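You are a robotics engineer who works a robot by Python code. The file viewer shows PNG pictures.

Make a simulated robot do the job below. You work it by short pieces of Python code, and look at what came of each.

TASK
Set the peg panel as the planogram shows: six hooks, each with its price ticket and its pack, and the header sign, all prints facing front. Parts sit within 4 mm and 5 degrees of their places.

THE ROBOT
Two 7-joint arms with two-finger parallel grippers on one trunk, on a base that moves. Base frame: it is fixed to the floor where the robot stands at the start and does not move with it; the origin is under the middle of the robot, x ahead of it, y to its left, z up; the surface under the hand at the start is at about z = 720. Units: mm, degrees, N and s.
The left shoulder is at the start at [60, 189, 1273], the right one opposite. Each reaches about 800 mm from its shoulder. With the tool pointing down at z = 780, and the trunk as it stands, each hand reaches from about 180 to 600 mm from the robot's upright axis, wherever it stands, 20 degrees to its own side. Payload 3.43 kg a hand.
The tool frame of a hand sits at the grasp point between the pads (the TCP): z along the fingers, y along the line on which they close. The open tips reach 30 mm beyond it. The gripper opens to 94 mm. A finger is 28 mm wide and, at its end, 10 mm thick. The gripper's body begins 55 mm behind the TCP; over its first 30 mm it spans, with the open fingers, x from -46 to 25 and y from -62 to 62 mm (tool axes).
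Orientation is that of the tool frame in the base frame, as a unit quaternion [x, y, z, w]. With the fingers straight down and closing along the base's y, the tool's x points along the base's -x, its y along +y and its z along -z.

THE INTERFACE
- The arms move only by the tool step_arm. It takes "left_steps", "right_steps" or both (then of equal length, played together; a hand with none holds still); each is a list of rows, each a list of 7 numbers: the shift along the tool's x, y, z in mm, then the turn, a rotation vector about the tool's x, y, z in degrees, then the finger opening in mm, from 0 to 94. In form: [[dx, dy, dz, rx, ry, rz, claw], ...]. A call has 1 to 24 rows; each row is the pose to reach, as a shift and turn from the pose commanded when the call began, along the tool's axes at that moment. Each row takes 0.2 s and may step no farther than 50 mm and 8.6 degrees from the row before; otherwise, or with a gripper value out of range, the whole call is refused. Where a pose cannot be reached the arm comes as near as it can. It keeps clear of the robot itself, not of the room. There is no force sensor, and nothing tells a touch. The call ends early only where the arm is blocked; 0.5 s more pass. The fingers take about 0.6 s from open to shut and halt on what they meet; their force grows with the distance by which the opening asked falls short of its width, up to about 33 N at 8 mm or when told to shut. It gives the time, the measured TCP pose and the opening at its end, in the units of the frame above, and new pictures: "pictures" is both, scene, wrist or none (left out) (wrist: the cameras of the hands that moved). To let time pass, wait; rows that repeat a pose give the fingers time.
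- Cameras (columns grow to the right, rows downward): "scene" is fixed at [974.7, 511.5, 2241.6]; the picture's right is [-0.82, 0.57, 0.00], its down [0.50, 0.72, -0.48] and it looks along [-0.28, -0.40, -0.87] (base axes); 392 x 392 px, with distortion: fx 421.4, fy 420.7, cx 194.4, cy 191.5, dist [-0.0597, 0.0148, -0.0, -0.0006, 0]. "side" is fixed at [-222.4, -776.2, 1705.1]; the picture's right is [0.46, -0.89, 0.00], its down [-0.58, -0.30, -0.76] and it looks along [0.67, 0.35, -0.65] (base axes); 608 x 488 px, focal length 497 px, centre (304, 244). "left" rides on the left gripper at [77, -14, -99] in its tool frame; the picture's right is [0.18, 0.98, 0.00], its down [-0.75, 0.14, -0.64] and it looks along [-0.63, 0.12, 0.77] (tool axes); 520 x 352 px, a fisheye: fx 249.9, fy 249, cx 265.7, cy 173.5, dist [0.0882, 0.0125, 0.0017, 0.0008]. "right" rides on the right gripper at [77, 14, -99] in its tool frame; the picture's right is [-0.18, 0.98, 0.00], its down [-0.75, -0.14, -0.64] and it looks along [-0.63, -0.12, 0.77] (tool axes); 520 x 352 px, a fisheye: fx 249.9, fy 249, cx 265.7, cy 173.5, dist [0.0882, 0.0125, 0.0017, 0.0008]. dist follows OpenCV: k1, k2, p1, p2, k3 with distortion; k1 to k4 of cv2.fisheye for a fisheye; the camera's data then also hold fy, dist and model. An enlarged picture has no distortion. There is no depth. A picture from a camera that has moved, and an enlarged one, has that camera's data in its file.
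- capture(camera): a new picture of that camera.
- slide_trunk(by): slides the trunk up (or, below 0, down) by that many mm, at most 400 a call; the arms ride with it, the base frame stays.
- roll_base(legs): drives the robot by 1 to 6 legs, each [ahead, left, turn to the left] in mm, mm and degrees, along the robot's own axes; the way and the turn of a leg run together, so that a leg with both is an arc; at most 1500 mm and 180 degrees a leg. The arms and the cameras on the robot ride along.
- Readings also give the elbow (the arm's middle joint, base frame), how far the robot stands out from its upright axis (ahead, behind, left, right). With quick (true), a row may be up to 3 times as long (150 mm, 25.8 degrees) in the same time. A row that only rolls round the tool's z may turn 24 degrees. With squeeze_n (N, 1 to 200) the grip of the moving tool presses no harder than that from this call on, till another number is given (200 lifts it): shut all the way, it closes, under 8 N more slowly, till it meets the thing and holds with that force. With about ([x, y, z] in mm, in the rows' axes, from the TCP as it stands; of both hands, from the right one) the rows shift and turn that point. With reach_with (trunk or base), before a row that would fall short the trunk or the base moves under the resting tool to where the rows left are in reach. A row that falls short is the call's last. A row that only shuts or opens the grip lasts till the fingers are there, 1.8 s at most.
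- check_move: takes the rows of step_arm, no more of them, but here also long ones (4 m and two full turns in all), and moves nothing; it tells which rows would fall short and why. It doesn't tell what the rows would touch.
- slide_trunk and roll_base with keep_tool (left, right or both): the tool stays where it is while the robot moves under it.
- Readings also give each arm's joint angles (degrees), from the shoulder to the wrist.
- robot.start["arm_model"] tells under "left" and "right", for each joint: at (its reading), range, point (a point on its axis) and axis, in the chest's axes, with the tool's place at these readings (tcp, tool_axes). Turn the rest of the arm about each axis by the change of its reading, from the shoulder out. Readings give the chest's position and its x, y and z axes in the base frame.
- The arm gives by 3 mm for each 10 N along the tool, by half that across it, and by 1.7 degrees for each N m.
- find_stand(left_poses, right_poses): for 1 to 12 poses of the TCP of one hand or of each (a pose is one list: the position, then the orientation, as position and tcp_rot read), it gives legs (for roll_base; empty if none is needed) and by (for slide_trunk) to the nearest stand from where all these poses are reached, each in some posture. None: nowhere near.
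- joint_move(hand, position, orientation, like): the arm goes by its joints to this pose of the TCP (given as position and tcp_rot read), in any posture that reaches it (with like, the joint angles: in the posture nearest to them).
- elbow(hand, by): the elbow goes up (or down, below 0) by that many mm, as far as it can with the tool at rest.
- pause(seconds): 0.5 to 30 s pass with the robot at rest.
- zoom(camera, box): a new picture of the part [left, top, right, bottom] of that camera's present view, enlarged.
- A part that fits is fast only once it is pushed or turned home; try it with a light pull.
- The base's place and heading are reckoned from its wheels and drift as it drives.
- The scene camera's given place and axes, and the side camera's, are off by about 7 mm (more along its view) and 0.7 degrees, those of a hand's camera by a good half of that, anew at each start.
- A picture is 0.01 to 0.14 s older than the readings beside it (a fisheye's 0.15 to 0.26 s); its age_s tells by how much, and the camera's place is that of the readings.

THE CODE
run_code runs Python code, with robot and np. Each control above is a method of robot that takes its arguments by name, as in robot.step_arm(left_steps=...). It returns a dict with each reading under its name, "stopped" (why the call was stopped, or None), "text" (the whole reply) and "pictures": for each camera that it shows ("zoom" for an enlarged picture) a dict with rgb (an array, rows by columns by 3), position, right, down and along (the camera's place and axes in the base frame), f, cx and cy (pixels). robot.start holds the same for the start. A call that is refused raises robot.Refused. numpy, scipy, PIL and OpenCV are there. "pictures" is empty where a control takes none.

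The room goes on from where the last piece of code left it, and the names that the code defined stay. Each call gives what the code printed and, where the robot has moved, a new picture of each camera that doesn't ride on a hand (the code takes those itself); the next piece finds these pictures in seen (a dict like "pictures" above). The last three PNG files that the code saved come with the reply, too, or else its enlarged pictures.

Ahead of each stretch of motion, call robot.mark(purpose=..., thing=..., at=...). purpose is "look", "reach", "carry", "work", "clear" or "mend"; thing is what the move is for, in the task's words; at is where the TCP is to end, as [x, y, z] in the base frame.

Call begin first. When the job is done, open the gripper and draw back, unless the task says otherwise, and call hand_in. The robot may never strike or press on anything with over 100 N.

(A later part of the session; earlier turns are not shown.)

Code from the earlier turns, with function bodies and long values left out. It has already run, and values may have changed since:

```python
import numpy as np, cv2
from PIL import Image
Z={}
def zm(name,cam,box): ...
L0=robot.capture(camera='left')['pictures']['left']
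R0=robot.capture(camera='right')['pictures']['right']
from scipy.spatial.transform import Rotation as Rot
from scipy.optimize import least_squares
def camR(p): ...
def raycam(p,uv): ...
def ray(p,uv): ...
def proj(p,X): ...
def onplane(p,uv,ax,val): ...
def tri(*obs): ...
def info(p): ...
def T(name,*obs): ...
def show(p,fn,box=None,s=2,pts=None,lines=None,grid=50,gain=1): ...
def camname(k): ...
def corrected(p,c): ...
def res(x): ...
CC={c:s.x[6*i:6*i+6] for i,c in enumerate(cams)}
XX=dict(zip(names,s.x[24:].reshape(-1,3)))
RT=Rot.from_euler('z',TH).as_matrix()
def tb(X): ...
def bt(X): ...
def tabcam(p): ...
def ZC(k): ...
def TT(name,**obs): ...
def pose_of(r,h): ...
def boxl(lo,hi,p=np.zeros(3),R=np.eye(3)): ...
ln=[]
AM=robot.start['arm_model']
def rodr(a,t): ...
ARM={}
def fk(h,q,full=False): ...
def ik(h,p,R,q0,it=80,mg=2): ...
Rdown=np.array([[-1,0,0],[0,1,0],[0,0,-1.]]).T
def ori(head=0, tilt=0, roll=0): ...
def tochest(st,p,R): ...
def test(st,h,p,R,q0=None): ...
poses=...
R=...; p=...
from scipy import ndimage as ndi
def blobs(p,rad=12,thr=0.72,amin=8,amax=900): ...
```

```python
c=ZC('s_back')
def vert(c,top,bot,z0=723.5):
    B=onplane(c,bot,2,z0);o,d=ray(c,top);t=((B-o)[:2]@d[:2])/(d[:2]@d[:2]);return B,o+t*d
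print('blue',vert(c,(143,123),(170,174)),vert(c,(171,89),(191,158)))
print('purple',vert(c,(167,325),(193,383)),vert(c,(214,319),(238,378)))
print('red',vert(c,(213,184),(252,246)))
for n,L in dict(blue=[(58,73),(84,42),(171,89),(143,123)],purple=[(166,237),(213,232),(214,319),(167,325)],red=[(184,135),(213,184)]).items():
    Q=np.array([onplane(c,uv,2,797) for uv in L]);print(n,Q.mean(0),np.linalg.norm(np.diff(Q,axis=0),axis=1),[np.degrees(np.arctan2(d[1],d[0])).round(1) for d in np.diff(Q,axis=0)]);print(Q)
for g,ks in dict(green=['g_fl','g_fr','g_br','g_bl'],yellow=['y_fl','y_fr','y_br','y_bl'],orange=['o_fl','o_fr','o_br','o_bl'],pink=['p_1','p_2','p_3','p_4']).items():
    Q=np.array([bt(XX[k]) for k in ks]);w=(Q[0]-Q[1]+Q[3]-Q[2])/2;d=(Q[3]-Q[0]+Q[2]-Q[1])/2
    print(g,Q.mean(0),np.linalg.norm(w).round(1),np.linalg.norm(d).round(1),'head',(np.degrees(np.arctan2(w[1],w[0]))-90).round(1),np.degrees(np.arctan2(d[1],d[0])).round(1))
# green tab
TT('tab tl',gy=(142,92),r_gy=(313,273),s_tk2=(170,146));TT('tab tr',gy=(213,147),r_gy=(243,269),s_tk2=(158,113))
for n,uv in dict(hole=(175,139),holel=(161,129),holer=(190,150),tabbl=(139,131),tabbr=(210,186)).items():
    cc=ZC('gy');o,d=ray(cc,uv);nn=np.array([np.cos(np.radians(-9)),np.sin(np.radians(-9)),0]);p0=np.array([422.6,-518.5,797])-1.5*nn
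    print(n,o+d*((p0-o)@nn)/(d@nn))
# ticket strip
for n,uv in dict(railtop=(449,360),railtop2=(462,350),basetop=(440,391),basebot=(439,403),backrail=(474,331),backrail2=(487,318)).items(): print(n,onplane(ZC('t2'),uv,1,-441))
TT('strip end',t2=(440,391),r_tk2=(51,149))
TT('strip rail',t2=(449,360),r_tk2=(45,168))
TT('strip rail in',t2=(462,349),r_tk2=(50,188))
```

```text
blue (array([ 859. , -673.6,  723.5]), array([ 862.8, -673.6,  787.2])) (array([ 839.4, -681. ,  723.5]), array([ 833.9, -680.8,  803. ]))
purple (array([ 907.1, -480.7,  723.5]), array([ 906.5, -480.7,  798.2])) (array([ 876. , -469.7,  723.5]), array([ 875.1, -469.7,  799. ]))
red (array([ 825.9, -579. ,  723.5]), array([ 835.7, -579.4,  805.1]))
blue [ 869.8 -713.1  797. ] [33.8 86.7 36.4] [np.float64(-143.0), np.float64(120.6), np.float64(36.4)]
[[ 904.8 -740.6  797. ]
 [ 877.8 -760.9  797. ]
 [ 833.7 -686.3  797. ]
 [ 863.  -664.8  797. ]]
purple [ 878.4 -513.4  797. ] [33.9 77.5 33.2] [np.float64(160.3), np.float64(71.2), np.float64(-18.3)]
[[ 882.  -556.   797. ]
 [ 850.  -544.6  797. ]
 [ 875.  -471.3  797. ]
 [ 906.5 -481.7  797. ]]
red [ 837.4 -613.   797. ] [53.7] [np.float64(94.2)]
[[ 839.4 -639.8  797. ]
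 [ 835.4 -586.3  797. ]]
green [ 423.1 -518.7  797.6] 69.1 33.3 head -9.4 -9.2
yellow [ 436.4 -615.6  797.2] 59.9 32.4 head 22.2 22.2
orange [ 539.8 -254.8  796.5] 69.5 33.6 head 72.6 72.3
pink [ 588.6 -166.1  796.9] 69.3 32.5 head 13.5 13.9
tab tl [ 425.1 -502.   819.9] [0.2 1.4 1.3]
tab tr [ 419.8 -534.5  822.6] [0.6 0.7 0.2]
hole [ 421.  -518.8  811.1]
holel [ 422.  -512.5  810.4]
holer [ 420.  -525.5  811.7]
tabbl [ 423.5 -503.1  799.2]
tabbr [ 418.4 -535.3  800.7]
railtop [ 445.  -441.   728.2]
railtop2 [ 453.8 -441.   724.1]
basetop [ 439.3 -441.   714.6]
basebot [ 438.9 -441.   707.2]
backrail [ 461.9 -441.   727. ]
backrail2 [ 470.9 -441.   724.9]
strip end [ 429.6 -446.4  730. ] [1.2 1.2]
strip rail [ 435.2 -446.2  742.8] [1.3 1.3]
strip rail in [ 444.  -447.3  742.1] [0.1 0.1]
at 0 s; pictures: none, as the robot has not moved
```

```python
from scipy.spatial.transform import Slerp
TABR=RT.copy();TABt=np.zeros(3)     # table -> reported base frame
last=robot.start;LOG=[]
def Rz(a): return Rot.from_euler('z',a,degrees=True).as_matrix()
def tb(X): return np.array(X,float)@TABR.T+TABt
def bt(X): return (np.array(X,float)-TABt)@TABR
def tabcam(p):
    q=dict(p);q['position']=bt(p['position'])
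    for k in ['right','down','along']: q[k]=np.array(p[k])@TABR
    return q
def cur(h,r=None):
    p,R=pose_of(r or last,h);return bt(p),TABR.T@R
def grip(h): return float(last[h+'_grip_width'])
GC={'left':94.,'right':94.}
def ang(Ra,Rb): return np.degrees(np.linalg.norm(Rot.from_matrix(Ra.T@Rb).as_rotvec()))
def W(p,R=None,g=None,v=42,r=25,w=7.8): return dict(p=np.array(p,float),R=R,g=g,v=v,r=r,w=w)
def plan(h,wps,start=None,acc=14,n=None):
    # smooth path through waypoints (table frame) -> list of (p,R,g), one per row
    p0,R0_,g0=start if start is not None else (*cur(h),GC[h])
    Ps=[p0];Rs=[R0_];Gs=[g0]
    for w in wps:
        Ps.append(w['p']);Rs.append(Rs[-1] if w['R'] is None else w['R']);Gs.append(Gs[-1] if w['g'] is None else w['g'])
    K=5.0  # mm per degree
    Ls=[max(np.linalg.norm(Ps[i+1]-Ps[i]),K*ang(Rs[i],Rs[i+1]),1e-3) for i in range(len(wps))]
    S=np.r_[0,np.cumsum(Ls)];sl=Slerp(S,Rot.from_matrix(np.array(Rs)));Ps=np.array(Ps)
    def lin(s): return np.array([np.interp(s,S,Ps[:,k]) for k in range(3)]),sl(np.clip(s,0,S[-1]))
    def at(s):
        for i in range(1,len(wps)):
            r=min(wps[i-1]['r'],Ls[i-1]*.49,Ls[i]*.49)
            if r>0 and abs(s-S[i])<r:
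                t=(s-S[i]+r)/(2*r);(a,Ra),(b,Rb),(c,Rc)=lin(S[i]-r),lin(S[i]),lin(S[i]+r)
                p=(1-t)**2*a+2*t*(1-t)*b+t*t*c
                return p,(Rb*Rot.from_rotvec((1-t)**2*(Rb.inv()*Ra).as_rotvec()+t*t*(Rb.inv()*Rc).as_rotvec())).as_matrix()
        p,R=lin(s);return p,R.as_matrix()
    ss=np.linspace(0,S[-1],max(50,int(S[-1]*2)));ds=ss[1];vm=np.zeros(len(ss))
    for i,w in enumerate(wps):
        dp=np.linalg.norm(Ps[i+1]-Ps[i]);da=ang(Rs[i],Rs[i+1])
        vm[(ss>=S[i]-1e-9)&(ss<=S[i+1]+1e-9)]=Ls[i]/max(dp/w['v'],da/w['w'],1e-6) if Ls[i]>0.01 else 1
    vm[0]=min(vm[0],2.0);vm[-1]=min(vm[-1],1.0)
    for i in range(1,len(ss)): vm[i]=min(vm[i],np.sqrt(vm[i-1]**2+2*acc*ds))
    for i in range(len(ss)-2,-1,-1): vm[i]=min(vm[i],np.sqrt(vm[i+1]**2+2*acc*ds))
    tt=np.r_[0,np.cumsum(2*ds/(vm[1:]+vm[:-1]))];N=max(int(np.ceil(tt[-1]-0.05)),1)
    if n is not None: N=max(N,n)
    out=[]
    for k in range(1,N+1):
        s=np.interp(tt[-1]*k/N,tt,ss);p,R=at(s);out.append((p,R,float(np.interp(s,S,Gs))))
    return out
def rows_of(path,ref):
    p0,R0_=ref
    return [[*map(float,R0_.T@(p-p0)),*map(float,np.degrees(Rot.from_matrix(R0_.T@R).as_rotvec())),float(np.clip(g,0,94))] for p,R,g in path]
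def upd(r):
    global last
    last=r;LOG.append({k:v for k,v in r.items() if k not in('pictures','text')});return r
def desc(R):
    z=R[:,2];return 'z',np.round(z,3).tolist(),'y',np.round(R[:,1],3).tolist()
def report(hs=('left','right')):
    for h in hs:
        p,R=cur(h);print(h,p,*desc(R),'grip',grip(h),'q',np.round(last[h+'_joint angles']).tolist())
    print('t',last['t'],'chest',bt(last['chest position']),'stopped',last['stopped'])
def run(paths,**kw):
    N=max(len(p) for p in paths.values());paths={h:p+[p[-1]]*(N-len(p)) for h,p in paths.items()}
    refs={h:cur(h) for h in paths};nc=int(np.ceil(N/24));k=0
    for c in range(nc):
        m=int(np.ceil((N-k)/(nc-c)))
        a={h+'_steps':rows_of(p[k:k+m],refs[h]) for h,p in paths.items()}
        r=upd(robot.step_arm(**a,**kw));k+=m
        for h,p in paths.items(): refs[h]=p[k-1][:2];GC[h]=p[k-1][2]
        bad=[h for h in paths if np.linalg.norm(cur(h)[0]-refs[h][0])>6]
        if r['stopped'] or bad: print('!!!',r['text']);return False
    for h,p in paths.items(): print(h,'rows',N,'err',cur(h)[0]-p[-1][0],'deg',np.round(np.degrees(Rot.from_matrix(cur(h)[1]@p[-1][1].T).as_rotvec()),2).tolist(),'grip',grip(h))
    return True
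def chk(paths):
    N=max(len(p) for p in paths.values());paths={h:p+[p[-1]]*(N-len(p)) for h,p in paths.items()}
    idx=np.unique(np.round(np.linspace(0,N-1,min(N,24))).astype(int))
    r=robot.check_move(**{h+'_steps':rows_of([p[i] for i in idx],cur(h)) for h,p in paths.items()});print('check:',N,'rows;',r['text']);return r
def mark(purpose,thing,p): robot.mark(purpose=purpose,thing=thing,at=[round(float(x),1) for x in tb(p)])
# ---------- clearance model
def OB(lo,hi,p=np.zeros(3),R=np.eye(3)):
    lo=np.array(lo,float);hi=np.array(hi,float);return (np.array(p,float)+R@((lo+hi)/2),R,abs(hi-lo)/2)
SC={'table':[OB((371,-851,690),(980,537,723.5))],'wall':[OB((1030,-1500,0),(1100,1500,2500))],
'panel':[OB((815,-408,728),(830,95,1170)),OB((786,74,728),(830,95,1170)),OB((786,-408,728),(830,-388,1170)),OB((790,-408,1160),(830,95,1171)),OB((759,-414,723),(930,101,729))],
'rails':[OB((786,-388,897),(792.5,74,929)),OB((786,-388,1087),(792.5,74,1119))],
'clips':[OB((797,-35,1171),(819,0,1202)),OB((797,-314,1171),(819,-279,1202))],
'rack':[OB((548,36,723),(592,49,816)),OB((548,459,723),(592,472,816)),OB((566,49,783),(572.5,459,815))],
'sign':[OB((737,143,731),(743,442,807))],'signstand':[OB((720,190,723),(760,395,752))],
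'strip':[OB((429,-447,723),(467,-8,743))]}
TKV=dict(orange=-47.5,purple=-107.5,pink=-167.5,green=-227.5,red=-287.5,yellow=-347.5,blue=-407.5)
for k,v in TKV.items(): SC['tk_'+k]=[OB((446,v-25,730),(451,v+25,768.5))]
def hookboxes(p): # p: top centre of the front plate's face
    return [OB((0,-15,-53),(3,15,0),p),OB((0,-15,-22),(12,15,0),p),OB((-80,-2.3,-7),(0,2.3,-2),p),OB((-77,-2.3,-52),(0,2.3,-42),p),OB((-91.5,-28,-17),(-80,28,6),p)]
for i in range(6): SC['hook%d'%i]=hookboxes(np.array([563,83+68.5*i,810]))
PK=dict(green=((423.1,-518.7),69,33.3,-9.3),yellow=((436.4,-615.6),60,32.5,22.2),orange=((539.8,-254.8),69.5,33.5,72.5),pink=((588.6,-166.1),69.3,33,193.7),blue=((869.8,-713.1),87,34,-145),purple=((878.4,-513.4),77.5,33.5,161),red=((821,-614),54,33,4))
def packboxes(p,R,w,d): return [OB((-d/2,-w/2,-73.5),(d/2,w/2,0),p,R),OB((-1.5,-16.5,0),(1.5,16.5,24),p,R)]
for k,(c_,w,d,hd) in PK.items(): SC['pk_'+k]=packboxes(np.r_[c_,797],Rz(hd),w,d)
bl=np.array([596.5,-313.9,731.4]);eL=bl-np.array([526.4,-728.3,730.2]);eL[2]=0;eL/=np.linalg.norm(eL)
eU=np.array([737.6,-338.4,992.9])-bl;eU-=eL*(eU@eL);eU/=np.linalg.norm(eU);eN=np.cross(eL,eU)
def planoboxes(sh=np.zeros(3)): return [OB((0,-421,-3),(4,0,298),bl+sh,np.array([eN,eL,eU]).T),OB((-28,-400,-8),(132,-18,-3),bl+sh,Rz(-9.6))]
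SC['plano']=planoboxes()
def surf(lo,hi,st=7):
    g=[np.linspace(lo[i],hi[i],max(2,int(np.ceil((hi[i]-lo[i])/st))+1)) for i in range(3)]
    X=np.stack(np.meshgrid(*g,indexing='ij'),-1).reshape(-1,3);m=np.zeros(len(X),bool)
    for i in range(3): m|=np.isclose(X[:,i],lo[i])|np.isclose(X[:,i],hi[i])
    return X[m]
def cyl(r,z0,z1):
    a=np.linspace(0,2*np.pi,28,endpoint=False);return np.vstack([np.c_[r*np.cos(a),r*np.sin(a),a*0+z] for z in np.linspace(z0,z1,int(abs(z1-z0)/10)+2)])
HB={h:dict(body=np.vstack([surf((-25,-48,-108),(25,48,-55)),surf((-46,-20,-100),(-25,20,-55))]),wrist=cyl(41,-245,-105),cam=np.vstack([surf((68,sg*14-16,-128),(106,sg*14+16,-88)),surf((35,sg*10-8,-135),(75,sg*10+8,-110))])) for h,sg in (('left',-1),('right',1))}
F1=np.vstack([surf((-14,0,5),(14,10,30),4),surf((-15,0,-55),(15,15,5),5)])
def handpts(h,g):
    d=dict(HB[h]);f=F1+[0,g/2,0];d['fing']=np.vstack([f,f*[1,-1,1]]);return d
def bdist(X,b):
    q=np.abs((X-b[0])@b[1])-b[2];return np.linalg.norm(np.maximum(q,0),axis=1)+np.minimum(q.max(1),0)
def clear(h,path,skip=(),held=None,thr=15,sub=2,arm=True,q0=None,chest=None):
    res={};seq=[]
    for i in range(len(path)):
        if i>0:
            for k in range(1,sub):
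                t=k/sub;a,b=path[i-1],path[i];seq.append((i-1+t,a[0]*(1-t)+b[0]*t,a[1]@Rot.from_rotvec(t*Rot.from_matrix(a[1].T@b[1]).as_rotvec()).as_matrix(),a[2]*(1-t)+b[2]*t))
        seq.append((i,*path[i]))
    q=np.array(last[h+'_joint angles']) if q0 is None else q0
    if chest is None: cp=bt(last['chest position']);cR=TABR.T@np.array(last['chest axes']).T
    else: cp=np.array([chest[0],chest[1],chest[3]]);cR=Rz(chest[2])
    emax=0
    for i,p,R,g in seq:
        parts=handpts(h,g)
        if held is not None: parts['held']=held
        parts={k:(X@R.T+p,0) for k,X in parts.items()}
        if arm:
            q,e=ik(h,cR.T@(p-cp),cR.T@R,q,it=25);emax=max(emax,e);pts=fk(h,q,True)[2]@cR.T+cp
            parts['arm']=(np.vstack([np.linspace(pts[a],pts[b],10) for a,b in((2,3),(3,4),(4,5))]),48)
        for k,(X,rad) in parts.items():
            cen=X.mean(0);ext=np.linalg.norm(X-cen,axis=1).max()
            for n,bs in SC.items():
                if n in skip: continue
                for b in bs:
                    if bdist(cen[None],b)[0]-ext-rad>thr: continue
                    d=bdist(X,b).min()-rad
                    if d<thr and d<res.get((k,n),(1e9,))[0]: res[(k,n)]=(round(float(d),1),i)
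    print(h,'clear:',res,'| ik err',round(emax,1),'q',np.round(q).tolist());return q
print(eN,eL,eU)
ST1=(215,-195,0,1273)
def planoR(slant):
    z=-(eL*np.cos(np.radians(slant))+eU*np.sin(np.radians(slant)));y=eN.copy();x=np.cross(y,z);return np.array([x,y,z]).T
Rp=planoR(20);print(Rp)
pe=bl+eU*115+eN*2;print(pe)
p0,R0_=pose_of(robot.start,'left');p0=p0+[215,-195,0]
path=plan('left',[W(pe-Rp[:,2]*110+[-30,0,40],Rp,50),W(pe-Rp[:,2]*45,Rp,40,v=25),W(pe,Rp,40,v=15)],start=(p0,R0_,94))
print(len(path),ang(R0_,Rp));clear('left',path,chest=ST1,thr=30)
```

```text
[ 0.9 -0.1 -0.5] [0.2 1.  0. ] [ 0.5 -0.1  0.9]
[[-0.4  0.9 -0.3]
 [ 0.4 -0.1 -0.9]
 [-0.8 -0.5 -0.3]]
[ 652.7 -323.4  831.3]
22 103.20200398394132
left clear: {('wrist', 'rails'): (3.9, 17), ('cam', 'pk_pink'): (0.9, 21), ('fing', 'plano'): (16.8, 17.5)} | ik err 108.2 q [-22.0, 98.0, 1.0, 60.0, 86.0, 53.0, -128.0]
at 0 s; pictures: none, as the robot has not moved
```

```python
zm('l_dots0','left',[0,110,130,270]);zm('r_dots0','right',[185,175,345,255])
D0=[('left',Z['l_dots0'],robot.start),('right',Z['r_dots0'],robot.start),('right',Z['r_rail'],robot.start)]
mark('reach','hooks',(615,-90,1213))
r=upd(robot.roll_base(legs=[[193,-216,-8.1]]));print(r['text']);report()
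```

```text
t: 2.1
left_position: [584.0, -171.1, 1214.1]
left_tcp_rot: [0.07, 0.998, -0.001, 0.0]
left_grip_width: 94.2
left_joint angles: [-13.8, 14.9, 1.8, 113.5, 0.0, 49.8, 13.8]
left_elbow: [371.4, -87.2, 1570.0]
right_position: [459.2, -420.5, 1251.2]
right_tcp_rot: [0.069, 0.998, -0.001, -0.001]
right_grip_width: 93.8
right_joint angles: [-6.9, -6.5, 5.8, 127.3, 0.0, 53.4, 6.9]
right_elbow: [218.7, -420.0, 1591.9]
trunk travel left (down, up): [-845.0, 145.0]
robot x, y, heading: [176.8, -223.7, -8.3]
stands out: [446.0, 262.0, 270.0, 260.0]
chest position: [175.0, -220.4, 1272.0]
chest axes: [[0.99, -0.1411, 0.0006], [0.1411, 0.99, -0.0019], [-0.0004, 0.002, 1.0]]
left [ 602.3  -87.1 1214.1] z [0.0, -0.002, -1.0] y [-0.001, 1.0, -0.002] grip 94.2 q [-14.0, 15.0, 2.0, 114.0, 0.0, 50.0, 14.0]
right [ 513.9 -351.6 1251.2] z [-0.002, -0.002, -1.0] y [-0.003, 1.0, -0.002] grip 93.8 q [-7.0, -6.0, 6.0, 127.0, 0.0, 53.0, 7.0]
t 2.1 chest [ 204.3 -193.5 1272. ] stopped None
at 2 s; pictures: scene, side, 041_zoom.png, 042_zoom.png
```

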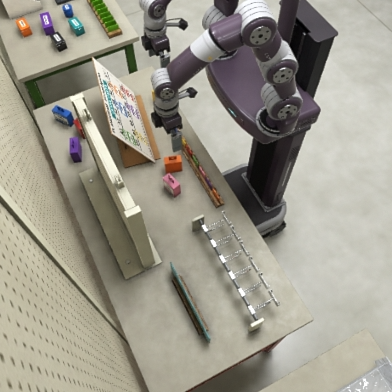

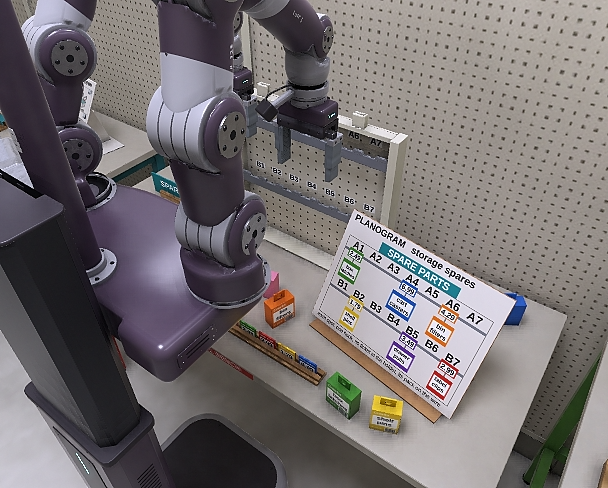

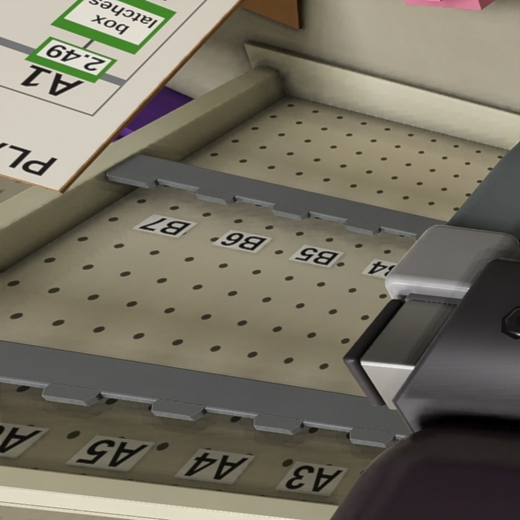

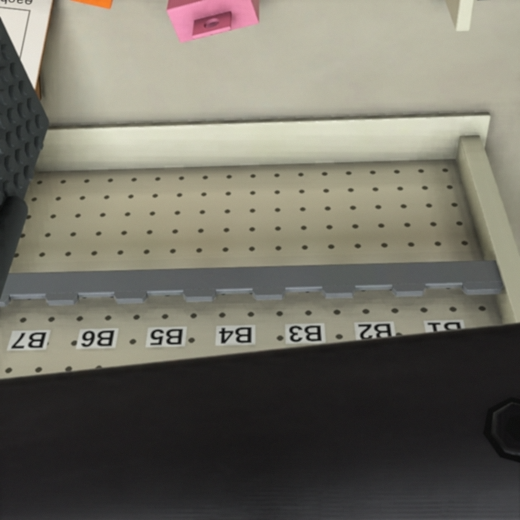

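```python
def cap(h): return robot.capture(camera=h)['pictures'][h]
L1=cap('left');R1=cap('right');r1=last
show(L1,'a.png',s=2);show(R1,'b.png',s=2)
```

```text
at 2 s; pictures: a.png, b.png
```

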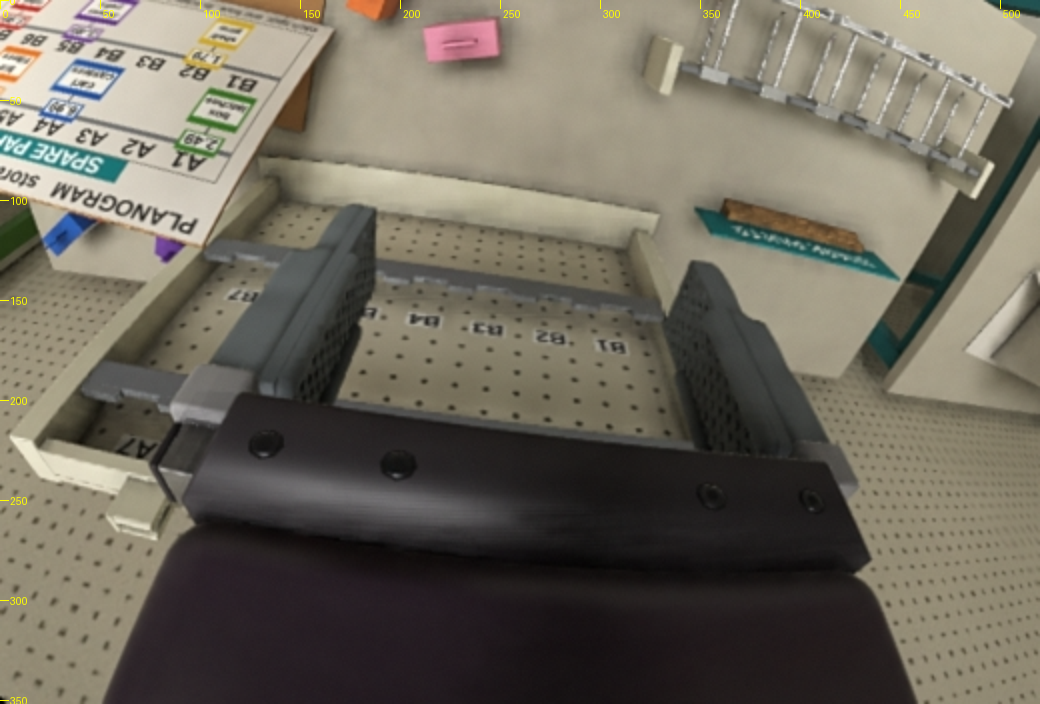

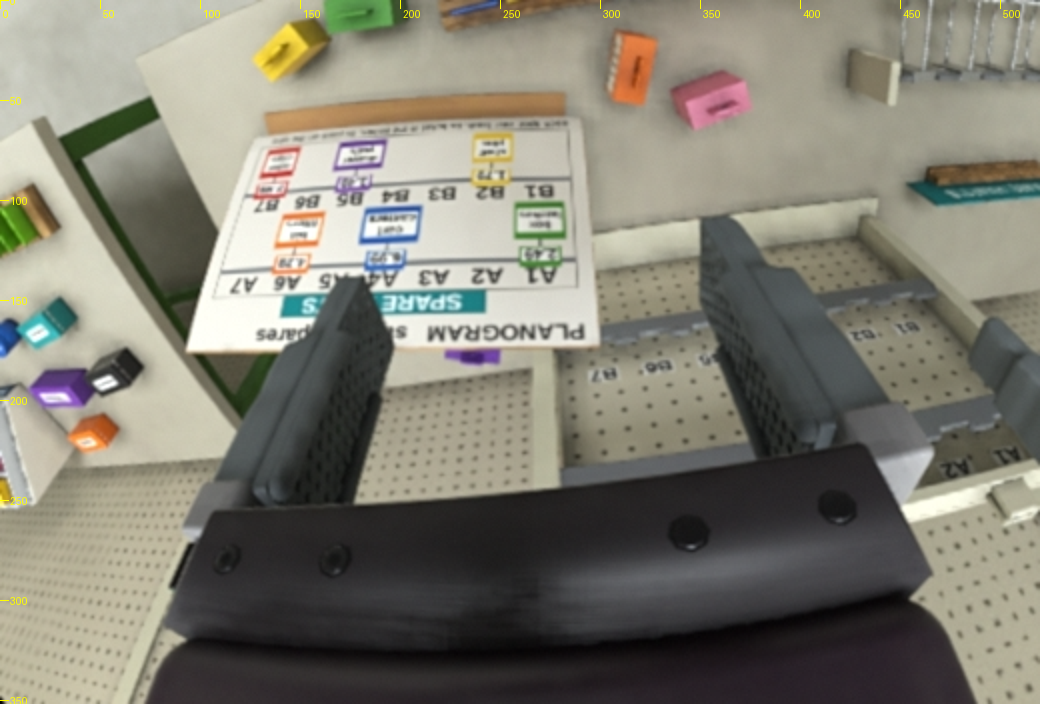

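```python
HE={'left':np.zeros(6),'right':np.zeros(6)}
STAND=1;STP={0:np.zeros(6),1:np.zeros(6)};OBS=[];VIEW={}
PIV=np.array([750.,-157,950])
def standT(x):
    R=RT@Rot.from_rotvec(np.radians(x[3:])).as_matrix();return R,RT@(PIV+x[:3])-R@PIV
def camT(p,h,st=None,he=None,vw=None):
    q=corrected(p,HE[h] if he is None else he)
    R,t=standT(STP[STAND] if st is None else st)
    o=(q['position']-t)@R;A=R.T@camR(q)
    if vw is not None:
        o=o+vw[:3];A=Rot.from_rotvec(np.radians(vw[3:])).as_matrix()@A
    q['position']=o;q['right'],q['down'],q['along']=A.T;return q
def dots(c,tol=7):
    out=[]
    for rad in (7,13,24):
        b=blobs(c,rad=rad,thr=0.78,amin=5,amax=2500)
        for x,y,a in b:
            o,d=ray(c,(x,y))
            if d[0]<0.1: continue
            X=o+d*(815.3-o[0])/d[0];i=round((57.3-X[1])/25.4);j=round((X[2]-748.9)/25.4)
            if not(0<=i<=17 and 0<=j<=15): continue
            G=np.array([815.3,57.3-25.4*i,748.9+25.4*j])
            if np.linalg.norm(G-X)>tol: continue
            e=proj(c,[G,G+[0,3,0],G+[0,0,3]]);M=e[1:]-e[0];ae=np.pi*abs(np.linalg.det(M))
            if not(0.8*ae<a<1.7*ae+12) or np.sqrt(ae/np.pi)>rad*0.8: continue
            if any(np.allclose(G,g) for g,_ in out): continue
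            out.append((G,(x,y)))
    return np.array([g for g,_ in out]).reshape(-1,3),np.array([u for _,u in out]).reshape(-1,2)
def addobs(h,p,st=None,tol=7,X=None,uv=None,sg=0.35):
    st=STAND if st is None else st;key=(h,st,tuple(np.round(p['position'],1)))
    if X is None: X,uv=dots(camT(p,h,STP[st],vw=VIEW.get(key)),tol)
    if len(X)>=3 or sg!=0.35:
        VIEW.setdefault(key,np.zeros(6));OBS.append(dict(h=h,st=st,key=key,p={k:v for k,v in p.items() if k!='rgb'},X=np.array(X,float),uv=np.array(uv,float),sg=sg))
    return len(X)
SV=np.array([.4,.4,.4,.07,.07,.07])
def calib(verbose=True):
    global TABR,TABt
    sts=sorted(STP);keys=list(VIEW)
    def unpack(x): return {'left':x[:6],'right':x[6:12]},{s:x[12+6*i:18+6*i] for i,s in enumerate(sts)},{k:x[12+6*len(sts)+6*i:18+6*len(sts)+6*i] for i,k in enumerate(keys)}
    def parts(x):
        he,st,vw=unpack(x);return [(proj(camT(o['p'],o['h'],st[o['st']],he[o['h']],vw[o['key']]),o['X'])-o['uv']) for o in OBS]
    def f(x):
        he,st,vw=unpack(x);r=[]
        for o,e in zip(OBS,parts(x)):
            e=e/o['sg'];n=np.linalg.norm(e,axis=1,keepdims=True);r.append((e*np.sqrt(4*np.log1p(n**2/4))/np.maximum(n,1e-9)).ravel())
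        for h in he: r.append(he[h]/[2.5,2.5,3.5,.3,.3,.3])
        for s in sts:
            r.append(st[s]/[30,30,5,.15,.15,2]);r.append((st[s]-st[0])[2:5]/[.5,.03,.03])
        for k in keys: r.append(vw[k]/SV)
        return np.concatenate(r+[EXTRA(he)])
    x0=np.concatenate([HE['left'],HE['right']]+[STP[s] for s in sts]+[VIEW[k] for k in keys])
    s=least_squares(f,x0,x_scale='jac',max_nfev=25);he,st,vw=unpack(s.x);HE.update(he);STP.update(st);VIEW.update(vw)
    TABR,TABt=standT(STP[STAND]);sd=np.sqrt(np.diag(np.linalg.inv(s.jac.T@s.jac)))
    if verbose:
        for i,h in enumerate(('left','right')): print(h,np.round(HE[h],2).tolist(),'+-',np.round(sd[6*i:6*i+6],2).tolist())
        for i,s_ in enumerate(sts): print('stand',s_,np.round(STP[s_],2).tolist(),'+-',np.round(sd[12+6*i:18+6*i],2).tolist())
        for k in keys[-8:]: print(k[0],k[1],np.round(VIEW[k],2).tolist(),[(len(e),round(float(np.median(np.linalg.norm(e,axis=1))),2)) for o,e in zip(OBS,parts(s.x)) if o['key']==k])
def EXTRA(he): return np.zeros(0)
def Zm(h,box): return robot.zoom(camera=h,box=[int(b) for b in box])['pictures']['zoom']
for h,p,_ in D0: print(addobs(h,p,0,tol=9))
zs=[('left',Zm('left',[170,100,270,215])),('left',Zm('left',[245,110,350,225])),('left',Zm('left',[60,100,170,200])),('right',Zm('right',[275,120,380,240])),('right',Zm('right',[395,110,495,215]))]
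for h,p in zs: print(addobs(h,p,1,tol=11))
calib()
show(camT(zs[0][1],'left'),'a.png',pts=OBS[3]['X'],s=1.5)
```

```text
94
25
10
82
52
31
8
25
left [0.75, 2.07, -3.88, 0.28, -0.02, 0.08] +- [1.83, 1.8, 2.22, 0.1, 0.15, 0.17]
right [-0.86, -1.76, 4.15, 0.38, 0.04, -0.04] +- [1.83, 1.82, 2.24, 0.12, 0.16, 0.17]
stand 0 [0.54, 0.41, -0.31, -0.1, -0.08, -0.11] +- [2.25, 2.54, 1.95, 0.08, 0.09, 0.21]
stand 1 [-4.0, 9.16, -0.01, -0.12, -0.09, 0.26] +- [2.2, 2.12, 1.93, 0.09, 0.09, 0.21]
left 0 [-0.09, 0.08, 0.14, -0.06, -0.02, -0.01] [(94, 0.11)]
right 0 [0.09, -0.08, 0.06, -0.06, -0.04, -0.0] [(25, 0.11), (10, 0.2)]
left 1 [0.09, -0.07, -0.06, 0.06, 0.03, 0.01] [(82, 0.18), (52, 0.17), (31, 0.13)]
right 1 [-0.09, 0.07, -0.13, 0.07, 0.06, 0.01] [(8, 27.92), (25, 0.11)]
at 2 s; pictures: a.png
```

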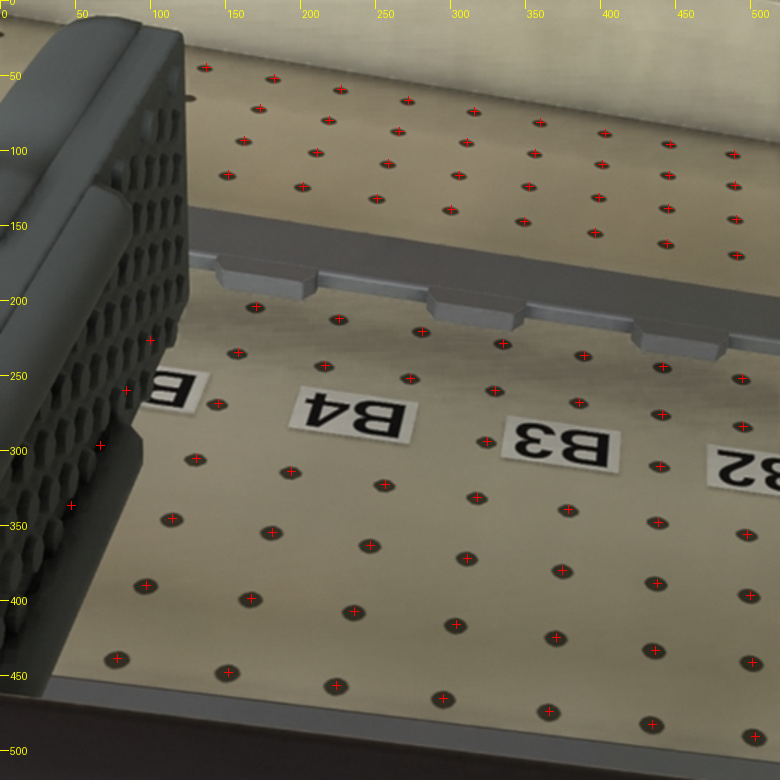

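```python
print(onplane(camT(zs[0][1],'left'),(235,277),0,815.3))
OBS[:]=[o for o in OBS if len(o['X'])!=8]
print(addobs('right',zs[3][1],1))
calib()
def toolcam(p,h,r=None,he=None):
    q=corrected(p,HE[h] if he is None else he)
    # tool pose recovered from the nominal camera pose
    sg=-1 if h=='left' else 1
    c=np.array([77,sg*14,-99.]);return q
FZ={}
FZ['l1']=Zm('left',[120,95,225,200]);FZ['l2']=Zm('left',[310,122,415,227]);FZ['r1']=Zm('right',[110,132,230,252]);FZ['r2']=Zm('right',[325,100,445,220])
for h,p in (('left',L1),('right',R1),('left',L0),('right',R0)):
    pp,R=pose_of(last if p is L1 or p is R1 else robot.start,h);print(h,np.round(R.T@(p['position']-pp),2).tolist(),np.round(R.T@camR(p),4).T.tolist())
im=np.vstack([np.hstack([FZ['l1']['rgb'],FZ['l2']['rgb']]),np.hstack([FZ['r1']['rgb'],FZ['r2']['rgb']])])
Image.fromarray(np.clip(im*1.8,0,255).astype(np.uint8)).save('a.png')
```

```text
[ 815.3 -159.5  949. ]
73
left [1.2, 2.34, -3.65, 0.29, -0.03, 0.08] +- [1.81, 1.75, 2.21, 0.1, 0.15, 0.17]
right [-1.4, -1.89, 4.14, 0.39, 0.09, -0.02] +- [1.8, 1.76, 2.22, 0.1, 0.15, 0.17]
stand 0 [0.51, 0.59, -0.33, -0.1, -0.08, -0.14] +- [2.24, 2.54, 1.94, 0.08, 0.09, 0.21]
stand 1 [-3.71, 9.72, -0.02, -0.13, -0.08, 0.27] +- [2.17, 2.1, 1.91, 0.08, 0.09, 0.21]
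left 0 [-0.12, 0.01, 0.13, -0.06, -0.02, -0.03] [(94, 0.11)]
right 0 [0.12, -0.01, 0.07, -0.08, -0.05, 0.02] [(25, 0.12), (10, 0.24)]
left 1 [0.13, 0.01, -0.06, 0.06, 0.03, 0.03] [(82, 0.18), (52, 0.17), (31, 0.13)]
right 1 [-0.13, -0.01, -0.14, 0.1, 0.06, -0.01] [(25, 0.08), (73, 0.12)]
left [77.81, -14.81, -101.18] [[0.1829, 0.9831, -0.0002], [-0.755, 0.1404, -0.6406], [-0.6298, 0.1173, 0.7679]]
right [76.7, 15.0, -98.19] [[-0.1878, 0.9822, 0.001], [-0.752, -0.1432, -0.6434], [-0.6318, -0.1216, 0.7656]]
left [76.97, -13.55, -100.15] [[0.1854, 0.9826, 0.0016], [-0.7525, 0.143, -0.6428], [-0.6319, 0.1181, 0.766]]
right [78.9, 16.0, -98.9] [[-0.1837, 0.983, 0.0009], [-0.754, -0.1403, -0.6418], [-0.6307, -0.1186, 0.7669]]
at 2 s; pictures: a.png
```

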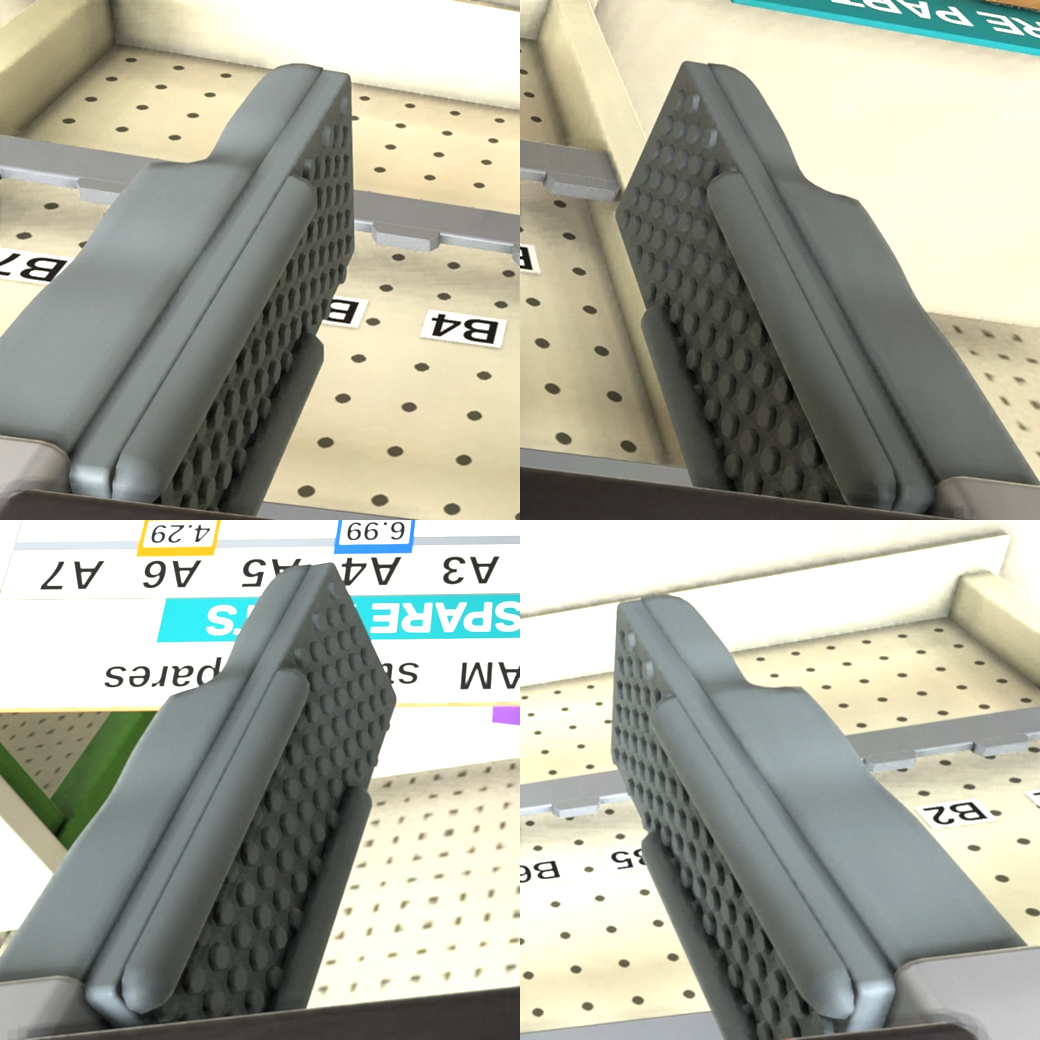

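```python
SCR={'left':[(133,222),(199,232),(355,247),(405,250)],'right':[(113,279),(167,280),(344,266),(418,253)]}
tiles=[];SZ={}
for h in SCR:
    row=[]
    for i,(x,y) in enumerate(SCR[h]):
        p=Zm(h,[x-45,y-45,x+45,y+45]);SZ[h,i]=p
        c=proj(p,p['position']+50*ray(L1 if h=='left' else R1,(x,y))[1])[0].round().astype(int);SZ[h,i]['c']=c
        row.append(cv2.resize(p['rgb'][c[1]-75:c[1]+75,c[0]-75:c[0]+75],(300,300),interpolation=cv2.INTER_CUBIC))
    tiles.append(np.hstack(row))
Image.fromarray(np.clip(np.vstack(tiles)*3.,0,255).astype(np.uint8)).save('a.png')
```

```text
at 2 s; pictures: a.png
```

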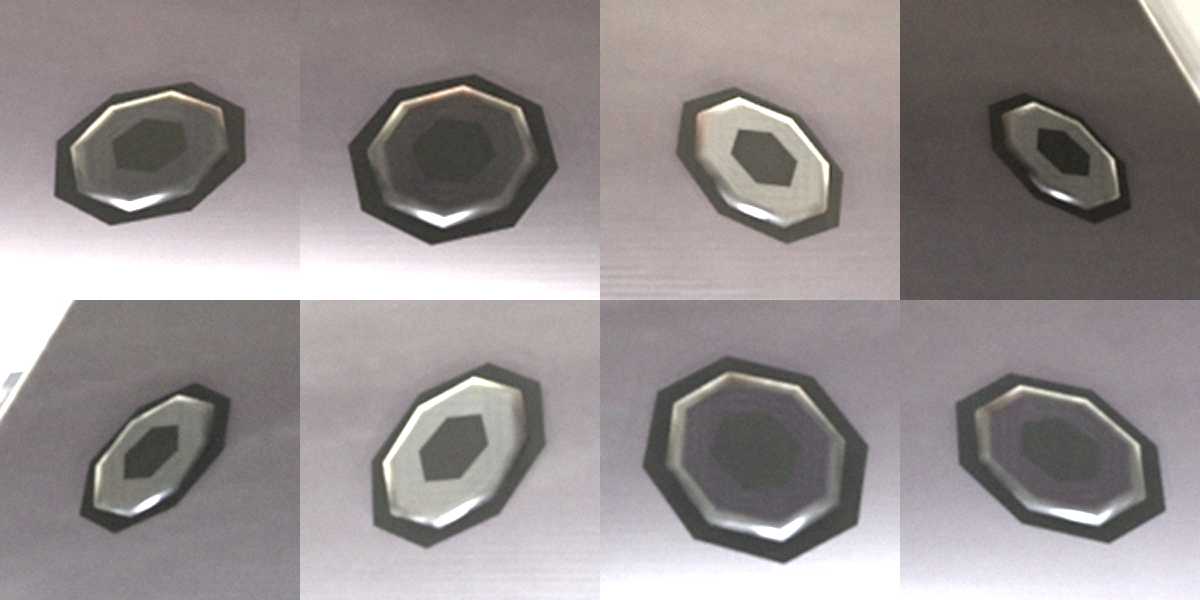

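```python
def nomcam(h):
    sg=-1 if h=='left' else 1
    al=np.array([-0.6310,-sg*0.1188,0.7666]);ri=np.array([-sg*0.1850,0.9827,0.0]);al/=np.linalg.norm(al);ri-=al*(ri@al);ri/=np.linalg.norm(ri)
    return np.array([77.3,sg*14.4,-99.3]),np.array([ri,np.cross(al,ri),al]).T
def toolcam(p,h,he=None):
    q=dict(p);o,A=nomcam(h);q['position']=o;q['right'],q['down'],q['along']=A.T
    return corrected(q,HE[h] if he is None else he)
def tool_from_cam(p,h):
    o,A=nomcam(h);U,_,Vt=np.linalg.svd(camR(p));R=U@Vt@A.T;return p['position']-R@o,R
hexc={('left',0):(150,146),('left',1):(154,151),('left',2):(164,158),('left',3):(164,153),('right',0):(151,151),('right',1):(154,148),('right',2):(154,152),('right',3):(161,151)}
GF=[]
for (h,i),c in hexc.items():
    p=SZ[h,i];uv=(np.array(c)+.5)/2-.5-75+p['c'];GF.append((h,p,['so','si','si','so'][i],-1 if i<2 else 1,uv,1.0))
for h,k,sg,L in (('left','l1',-1,[(349,73),(355,252),(148,163)]),('left','l2',1,[(164,62),(96,212),(341,202)]),('right','r1',-1,[(333,43),(396,180),(166,175)]),('right','r2',1,[(98,83),(92,237),(282,168)])):
    for n,uv in zip(('tn','tf','st'),L): GF.append((h,FZ[k],n,sg,np.array(uv,float),2.0))
def gfeat(he,ret=False):
    r=[];X={}
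    for n in ('so','si','tn','tf','st'):
        A=np.zeros((3,3));b=np.zeros(3)
        for h,p,m,sg,uv,s in GF:
            if m!=n: continue
            o,d=ray(toolcam(p,h,he[h]),uv);o=o*[1,sg,1];d=d*[1,sg,1];M=(np.eye(3)-np.outer(d,d));A+=M;b+=M@o
        X[n]=np.linalg.solve(A,b)
    for h,p,m,sg,uv,s in GF: r+=list((proj(toolcam(p,h,he[h]),X[m]*[1,sg,1])[0]-uv)/s)
    r+=[(X['tn'][0]+X['tf'][0])/0.4,(X['tn'][2]-X['tf'][2])/0.4,(X['tn'][1]-X['tf'][1])/0.3,((X['tn'][1]+X['tf'][1])/2-47.5)/0.5,((X['tn'][2]+X['tf'][2])/2-29.3)/0.7,(X['so'][0]-X['si'][0])/.1,(X['so'][2]-X['si'][2])/.1]
    return (np.array(r),X) if ret else np.array(r)
print(gfeat(HE,True))
f=lambda x:np.r_[gfeat({'left':x[:6],'right':x[6:]}),x/np.tile([2.5,2.5,3.5,.3,.3,.3],2)]
s=least_squares(f,np.zeros(12));print(np.round(s.x,2).tolist(),np.round(np.sqrt(np.diag(np.linalg.inv(s.jac.T@s.jac))),2).tolist());print(gfeat({'left':s.x[:6],'right':s.x[6:]},True))
```

```text
(array([ -3.2,  12.4,  -2.6,  14.7,   0.9,  13.3,   1.9,  10.3,  -6.8,  -8.5,  -7.9, -12.2, -13.2, -16.8, -14.8, -14.1,  -1.8,   2.5,  -1.6,   1.6,  -1.9,
         2.2,  -0.7,   1.6,  -0.6,   3.7,  -0.5,   2.3,  -1.6,  -2.1,  -1.6,  -1.7,  -1.4,  -1. ,  -2.3,  -1.3,  -2.9,  -2.6,  -3.1,  -2.7,  26.5,   6.2,
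         3.1,  -5.6, -14.9,   2.2,  -1.3]), {'so': array([ 28.6,  36.4, -69. ]), 'si': array([ 28.4,  20.1, -68.9]), 'tn': array([17.3, 45.2, 20.1]), 'tf': array([-6.7, 44.2, 17.6]), 'st': array([18.9, 57.2, -9.5])})
[0.56, 1.49, -2.34, 0.12, -0.27, 0.15, -1.13, -4.1, 6.5, 0.33, 0.12, -0.2] [0.22, 0.69, 1.39, 0.21, 0.09, 0.05, 0.2, 0.65, 1.32, 0.2, 0.08, 0.05]
(array([-0.3,  0.6,  0.2,  0.2, -0.1, -0. , -0.1, -0.4, -0.1, -0.3, -0.1, -0.2,  0.3,  0.1, -0.2,  0.2, -0.1,  0.5, -0.2, -0.5, -0. , -0.2,  0.5, -1.2,  0.3,
        1.1,  0.4, -1.1,  0.1, -0.5,  0.2, -0.2,  0.5,  0.6,  0.2,  1.3, -0.5, -0.3,  0.2,  0.6, -0. ,  3.2,  1.6,  0.4, -0.4, -1.5,  1. ]), {'so': array([ 24.8,  39.1, -64.5]), 'si': array([ 25. ,  21.4, -64.6]), 'tn': array([13.3, 47.9, 29.7]), 'tf': array([-13.3,  47.5,  28.4]), 'st': array([14.6, 61. , -1.1])})
at 2 s; pictures: none, as the robot has not moved
```

```python
def EXTRA(he): return gfeat(he)
calib()
Rpush=ori(-9.6,35);pe=bl+eU*120+eN*2
pc=pe+eL*10-Rpush[:,2]*17;print(pc)
pr=plan('right',[W(pc+eL*22-Rpush[:,2]*70,Rpush,0,r=40),W(pc+eL*7,Rpush,0,v=20)])
clear('right',pr,thr=25)
RH=ori(0,18)
def hookTCP(p): return np.array(p,float)+[-38,0,-27]
hk=[np.array([563,83+68.5*i,810.]) for i in range(6)]
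pl=plan('left',[W(hookTCP(hk[0])-RH[:,2]*85,RH,34)])
clear('left',pl,thr=25)
chk({'left':pl,'right':pr});
```

```text
left [0.26, 1.63, -0.58, 0.24, -0.15, 0.13] +- [0.12, 0.51, 1.2, 0.09, 0.06, 0.04]
right [-0.91, -4.06, 8.2, 0.35, 0.07, -0.11] +- [0.12, 0.49, 1.14, 0.09, 0.06, 0.04]
stand 0 [2.13, 0.15, -3.45, -0.12, -0.1, -0.14] +- [0.82, 0.67, 1.22, 0.04, 0.08, 0.08]
stand 1 [-2.1, 9.22, -3.41, -0.15, -0.12, 0.22] +- [0.8, 0.48, 1.16, 0.04, 0.09, 0.06]
left 0 [-0.1, 0.18, -0.3, -0.03, 0.03, 0.06] [(94, 0.1)]
right 0 [0.1, -0.18, 0.34, -0.05, -0.13, -0.07] [(25, 0.11), (10, 0.2)]
left 1 [-0.0, 0.45, -0.76, 0.09, 0.06, 0.09] [(82, 0.17), (52, 0.17), (31, 0.13)]
right 1 [0.0, -0.45, 0.76, 0.17, 0.03, -0.11] [(25, 0.08), (73, 0.12)]
[ 647.1 -312.3  849.6]
right clear: {('fing', 'plano'): (2.9, 14)} | ik err 0.0 q [-22.0, 38.0, 89.0, 43.0, -139.0, 27.0, 168.0]
left clear: {('fing', 'hook0'): (19.0, 12), ('fing', 'hook1'): (23.3, 12)} | ik err 0.0 q [30.0, 53.0, 45.0, 108.0, -13.0, -42.0, -18.0]
check: 15 rows; every row is in reach
at 2 s; pictures: scene, side
```

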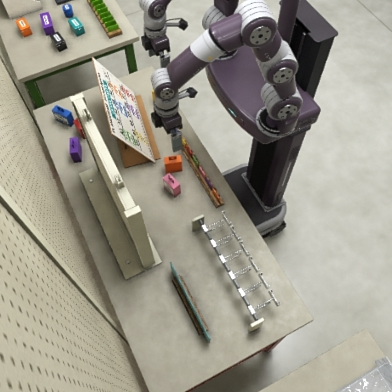

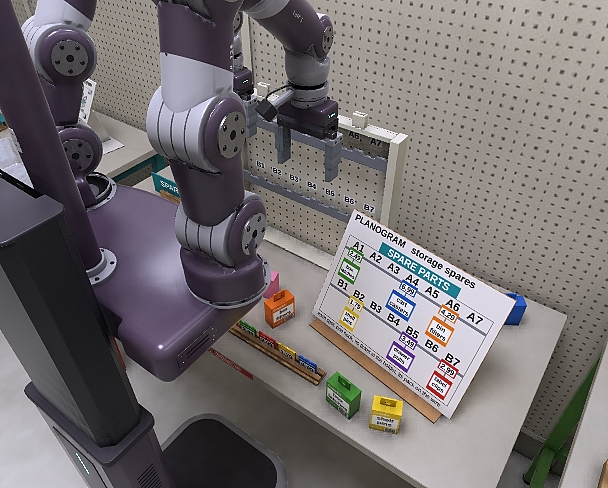

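```python
def chestT(): return bt(last['chest position']),TABR.T@np.array(last['chest axes']).T
def ahead(h,p):
    cp,cR=chestT();s=cp+cR@ARM[h]['pt'][1];return np.degrees(np.arctan2(p[1]-s[1],p[0]-s[0]))
def inplane(h,p,tilt,head):
    a=ahead(h,p);return ori(a,tilt,a-head)
def qtrace(h,path,q0=None,dz=0):
    cp,cR=chestT();cp=cp+[0,0,dz];q=np.array(last[h+'_joint angles']) if q0 is None else q0
    for i,(p,R,g) in enumerate(path):
        q,e=ik(h,cR.T@(p-cp),cR.T@R,q,it=40);print('  ',i,np.round(p),np.round(q),round(e,1))
    return q
print(chestT()[0])
w1=pc+eL*20-Rpush[:,2]*70
pr=plan('right',[W(w1,inplane('right',w1,35,-9.6),0,r=30),W(pc+eL*7,Rpush,0,v=20)])
qtrace('right',pr);clear('right',pr,thr=25)
p1=hookTCP(hk[0])-RH[:,2]*85
pl=plan('left',[W(p1,RH,34)])
qtrace('left',pl)
r=chk({'right':pr});print({k:v for k,v in r.items() if k!='pictures'})
```

```text
[ 206.9 -201.5 1276.4]
   0 [ 518. -359. 1246.] [ -7.  -6.   7. 128.   0.  51.   7.] 0.0
   1 [ 524. -354. 1225.] [ -8.  -5.   9. 130.   1.  44.   7.] 0.0
   2 [ 533. -347. 1192.] [ -8.  -3.  13. 131.   3.  32.   8.] 0.0
   3 [ 544. -339. 1153.] [ -9.   1.  18. 132.   6.  19.   6.] 0.0
   4 [ 554. -330. 1114.] [-10.   3.  28. 129.  20.   7.  -6.] 0.0
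   5 [ 565. -322. 1075.] [-11.  -9.  59. 110.  43.   4. -26.] 0.0
   6 [ 576. -314. 1036.] [ -13.  -15.   79.   95.  126.    3. -107.] 0.0
   7 [ 586. -305.  997.] [ -12.  -15.   79.   96.  126.    5. -106.] 42.8
   8 [ 597. -297.  958.] [ -12.  -15.   79.   97.  126.    7. -106.] 85.8
   9 [ 607. -290.  923.] [ -11.  -15.   79.   97.  126.    8. -106.] 124.1
   10 [ 615. -290.  902.] [ -11.  -15.   79.   97.  126.    7. -106.] 147.3
   11 [ 625. -293.  885.] [ -12.  -15.   79.   96.  126.    5. -106.] 166.0
   12 [ 635. -299.  870.] [ -12.  -15.   79.   95.  126.    2. -106.] 184.5
   13 [ 645. -304.  855.] [ -11.  -15.   79.   95.  132.    2. -114.] 201.8
   14 [ 648. -305.  850.] [ -11.  -15.   79.   95.  132.    1. -114.] 208.7
right clear: {('fing', 'plano'): (2.9, 14)} | ik err 81.9 q [-8.0, 33.0, 87.0, 45.0, 152.0, 11.0, -136.0]
   0 [ 603.  -93. 1211.] [-13.  15.   3. 115.  -0.  48.  13.] 0.0
   1 [ 597.  -83. 1192.] [-12.  14.   4. 118.  -0.  42.  12.] 0.0
   2 [ 588.  -68. 1162.] [-10.  14.   8. 122.  -1.  33.  11.] 0.0
   3 [ 578.  -50. 1127.] [ -7.  15.  12. 126.  -1.  23.   9.] 0.0
   4 [ 567.  -33. 1092.] [ -4.  17.  16. 129.  -2.  12.   6.] 0.0
   5 [ 557.  -15. 1057.] [ -0.  20.  21. 130.  -4.   1.   4.] 0.0
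   6 [ 546.    3. 1022.] [  4.  23.  28. 128.  -4. -10.   0.] 0.0
   7 [536.  21. 987.] [  9.  29.  33. 126.  -5. -19.  -3.] 0.0
   8 [525.  38. 952.] [ 14.  35.  38. 122.  -7. -28.  -7.] 0.0
   9 [515.  56. 917.] [ 20.  42.  41. 117.  -9. -35. -12.] 0.0
   10 [506.  71. 888.] [ 25.  47.  44. 112. -11. -39. -15.] 0.0
   11 [501.  80. 870.] [ 28.  51.  45. 109. -13. -41. -18.] 0.0
   12 [499.  83. 864.] [ 30.  53.  45. 108. -13. -42. -18.] 0.0
check: 15 rows; right hand would fall short: row 9, 10, 11, 12, 13, 14, 15 (row 9: joint 3, 5 at its end (1 is at the shoulder); short by 22.0 mm and 3.0 degrees; another posture of the arm reaches the last pose; with reach_with the robot looks for a place from which the rows are in reach)
{'stopped': None, 'text': 'right hand would fall short: row 9, 10, 11, 12, 13, 14, 15 (row 9: joint 3, 5 at its end (1 is at the shoulder); short by 22.0 mm and 3.0 degrees; another posture of the arm reaches the last pose; with reach_with the robot looks for a place from which the rows are in reach)', 'right hand would fall short': 'row 9, 10, 11, 12, 13, 14, 15 (row 9: joint 3, 5 at its end (1 is at the shoulder); short by 22.0 mm and 3.0 degrees; another posture of the arm reaches the last pose; with reach_with the robot looks for a place from which the rows are in reach)'}
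at 2 s; pictures: scene, side
```

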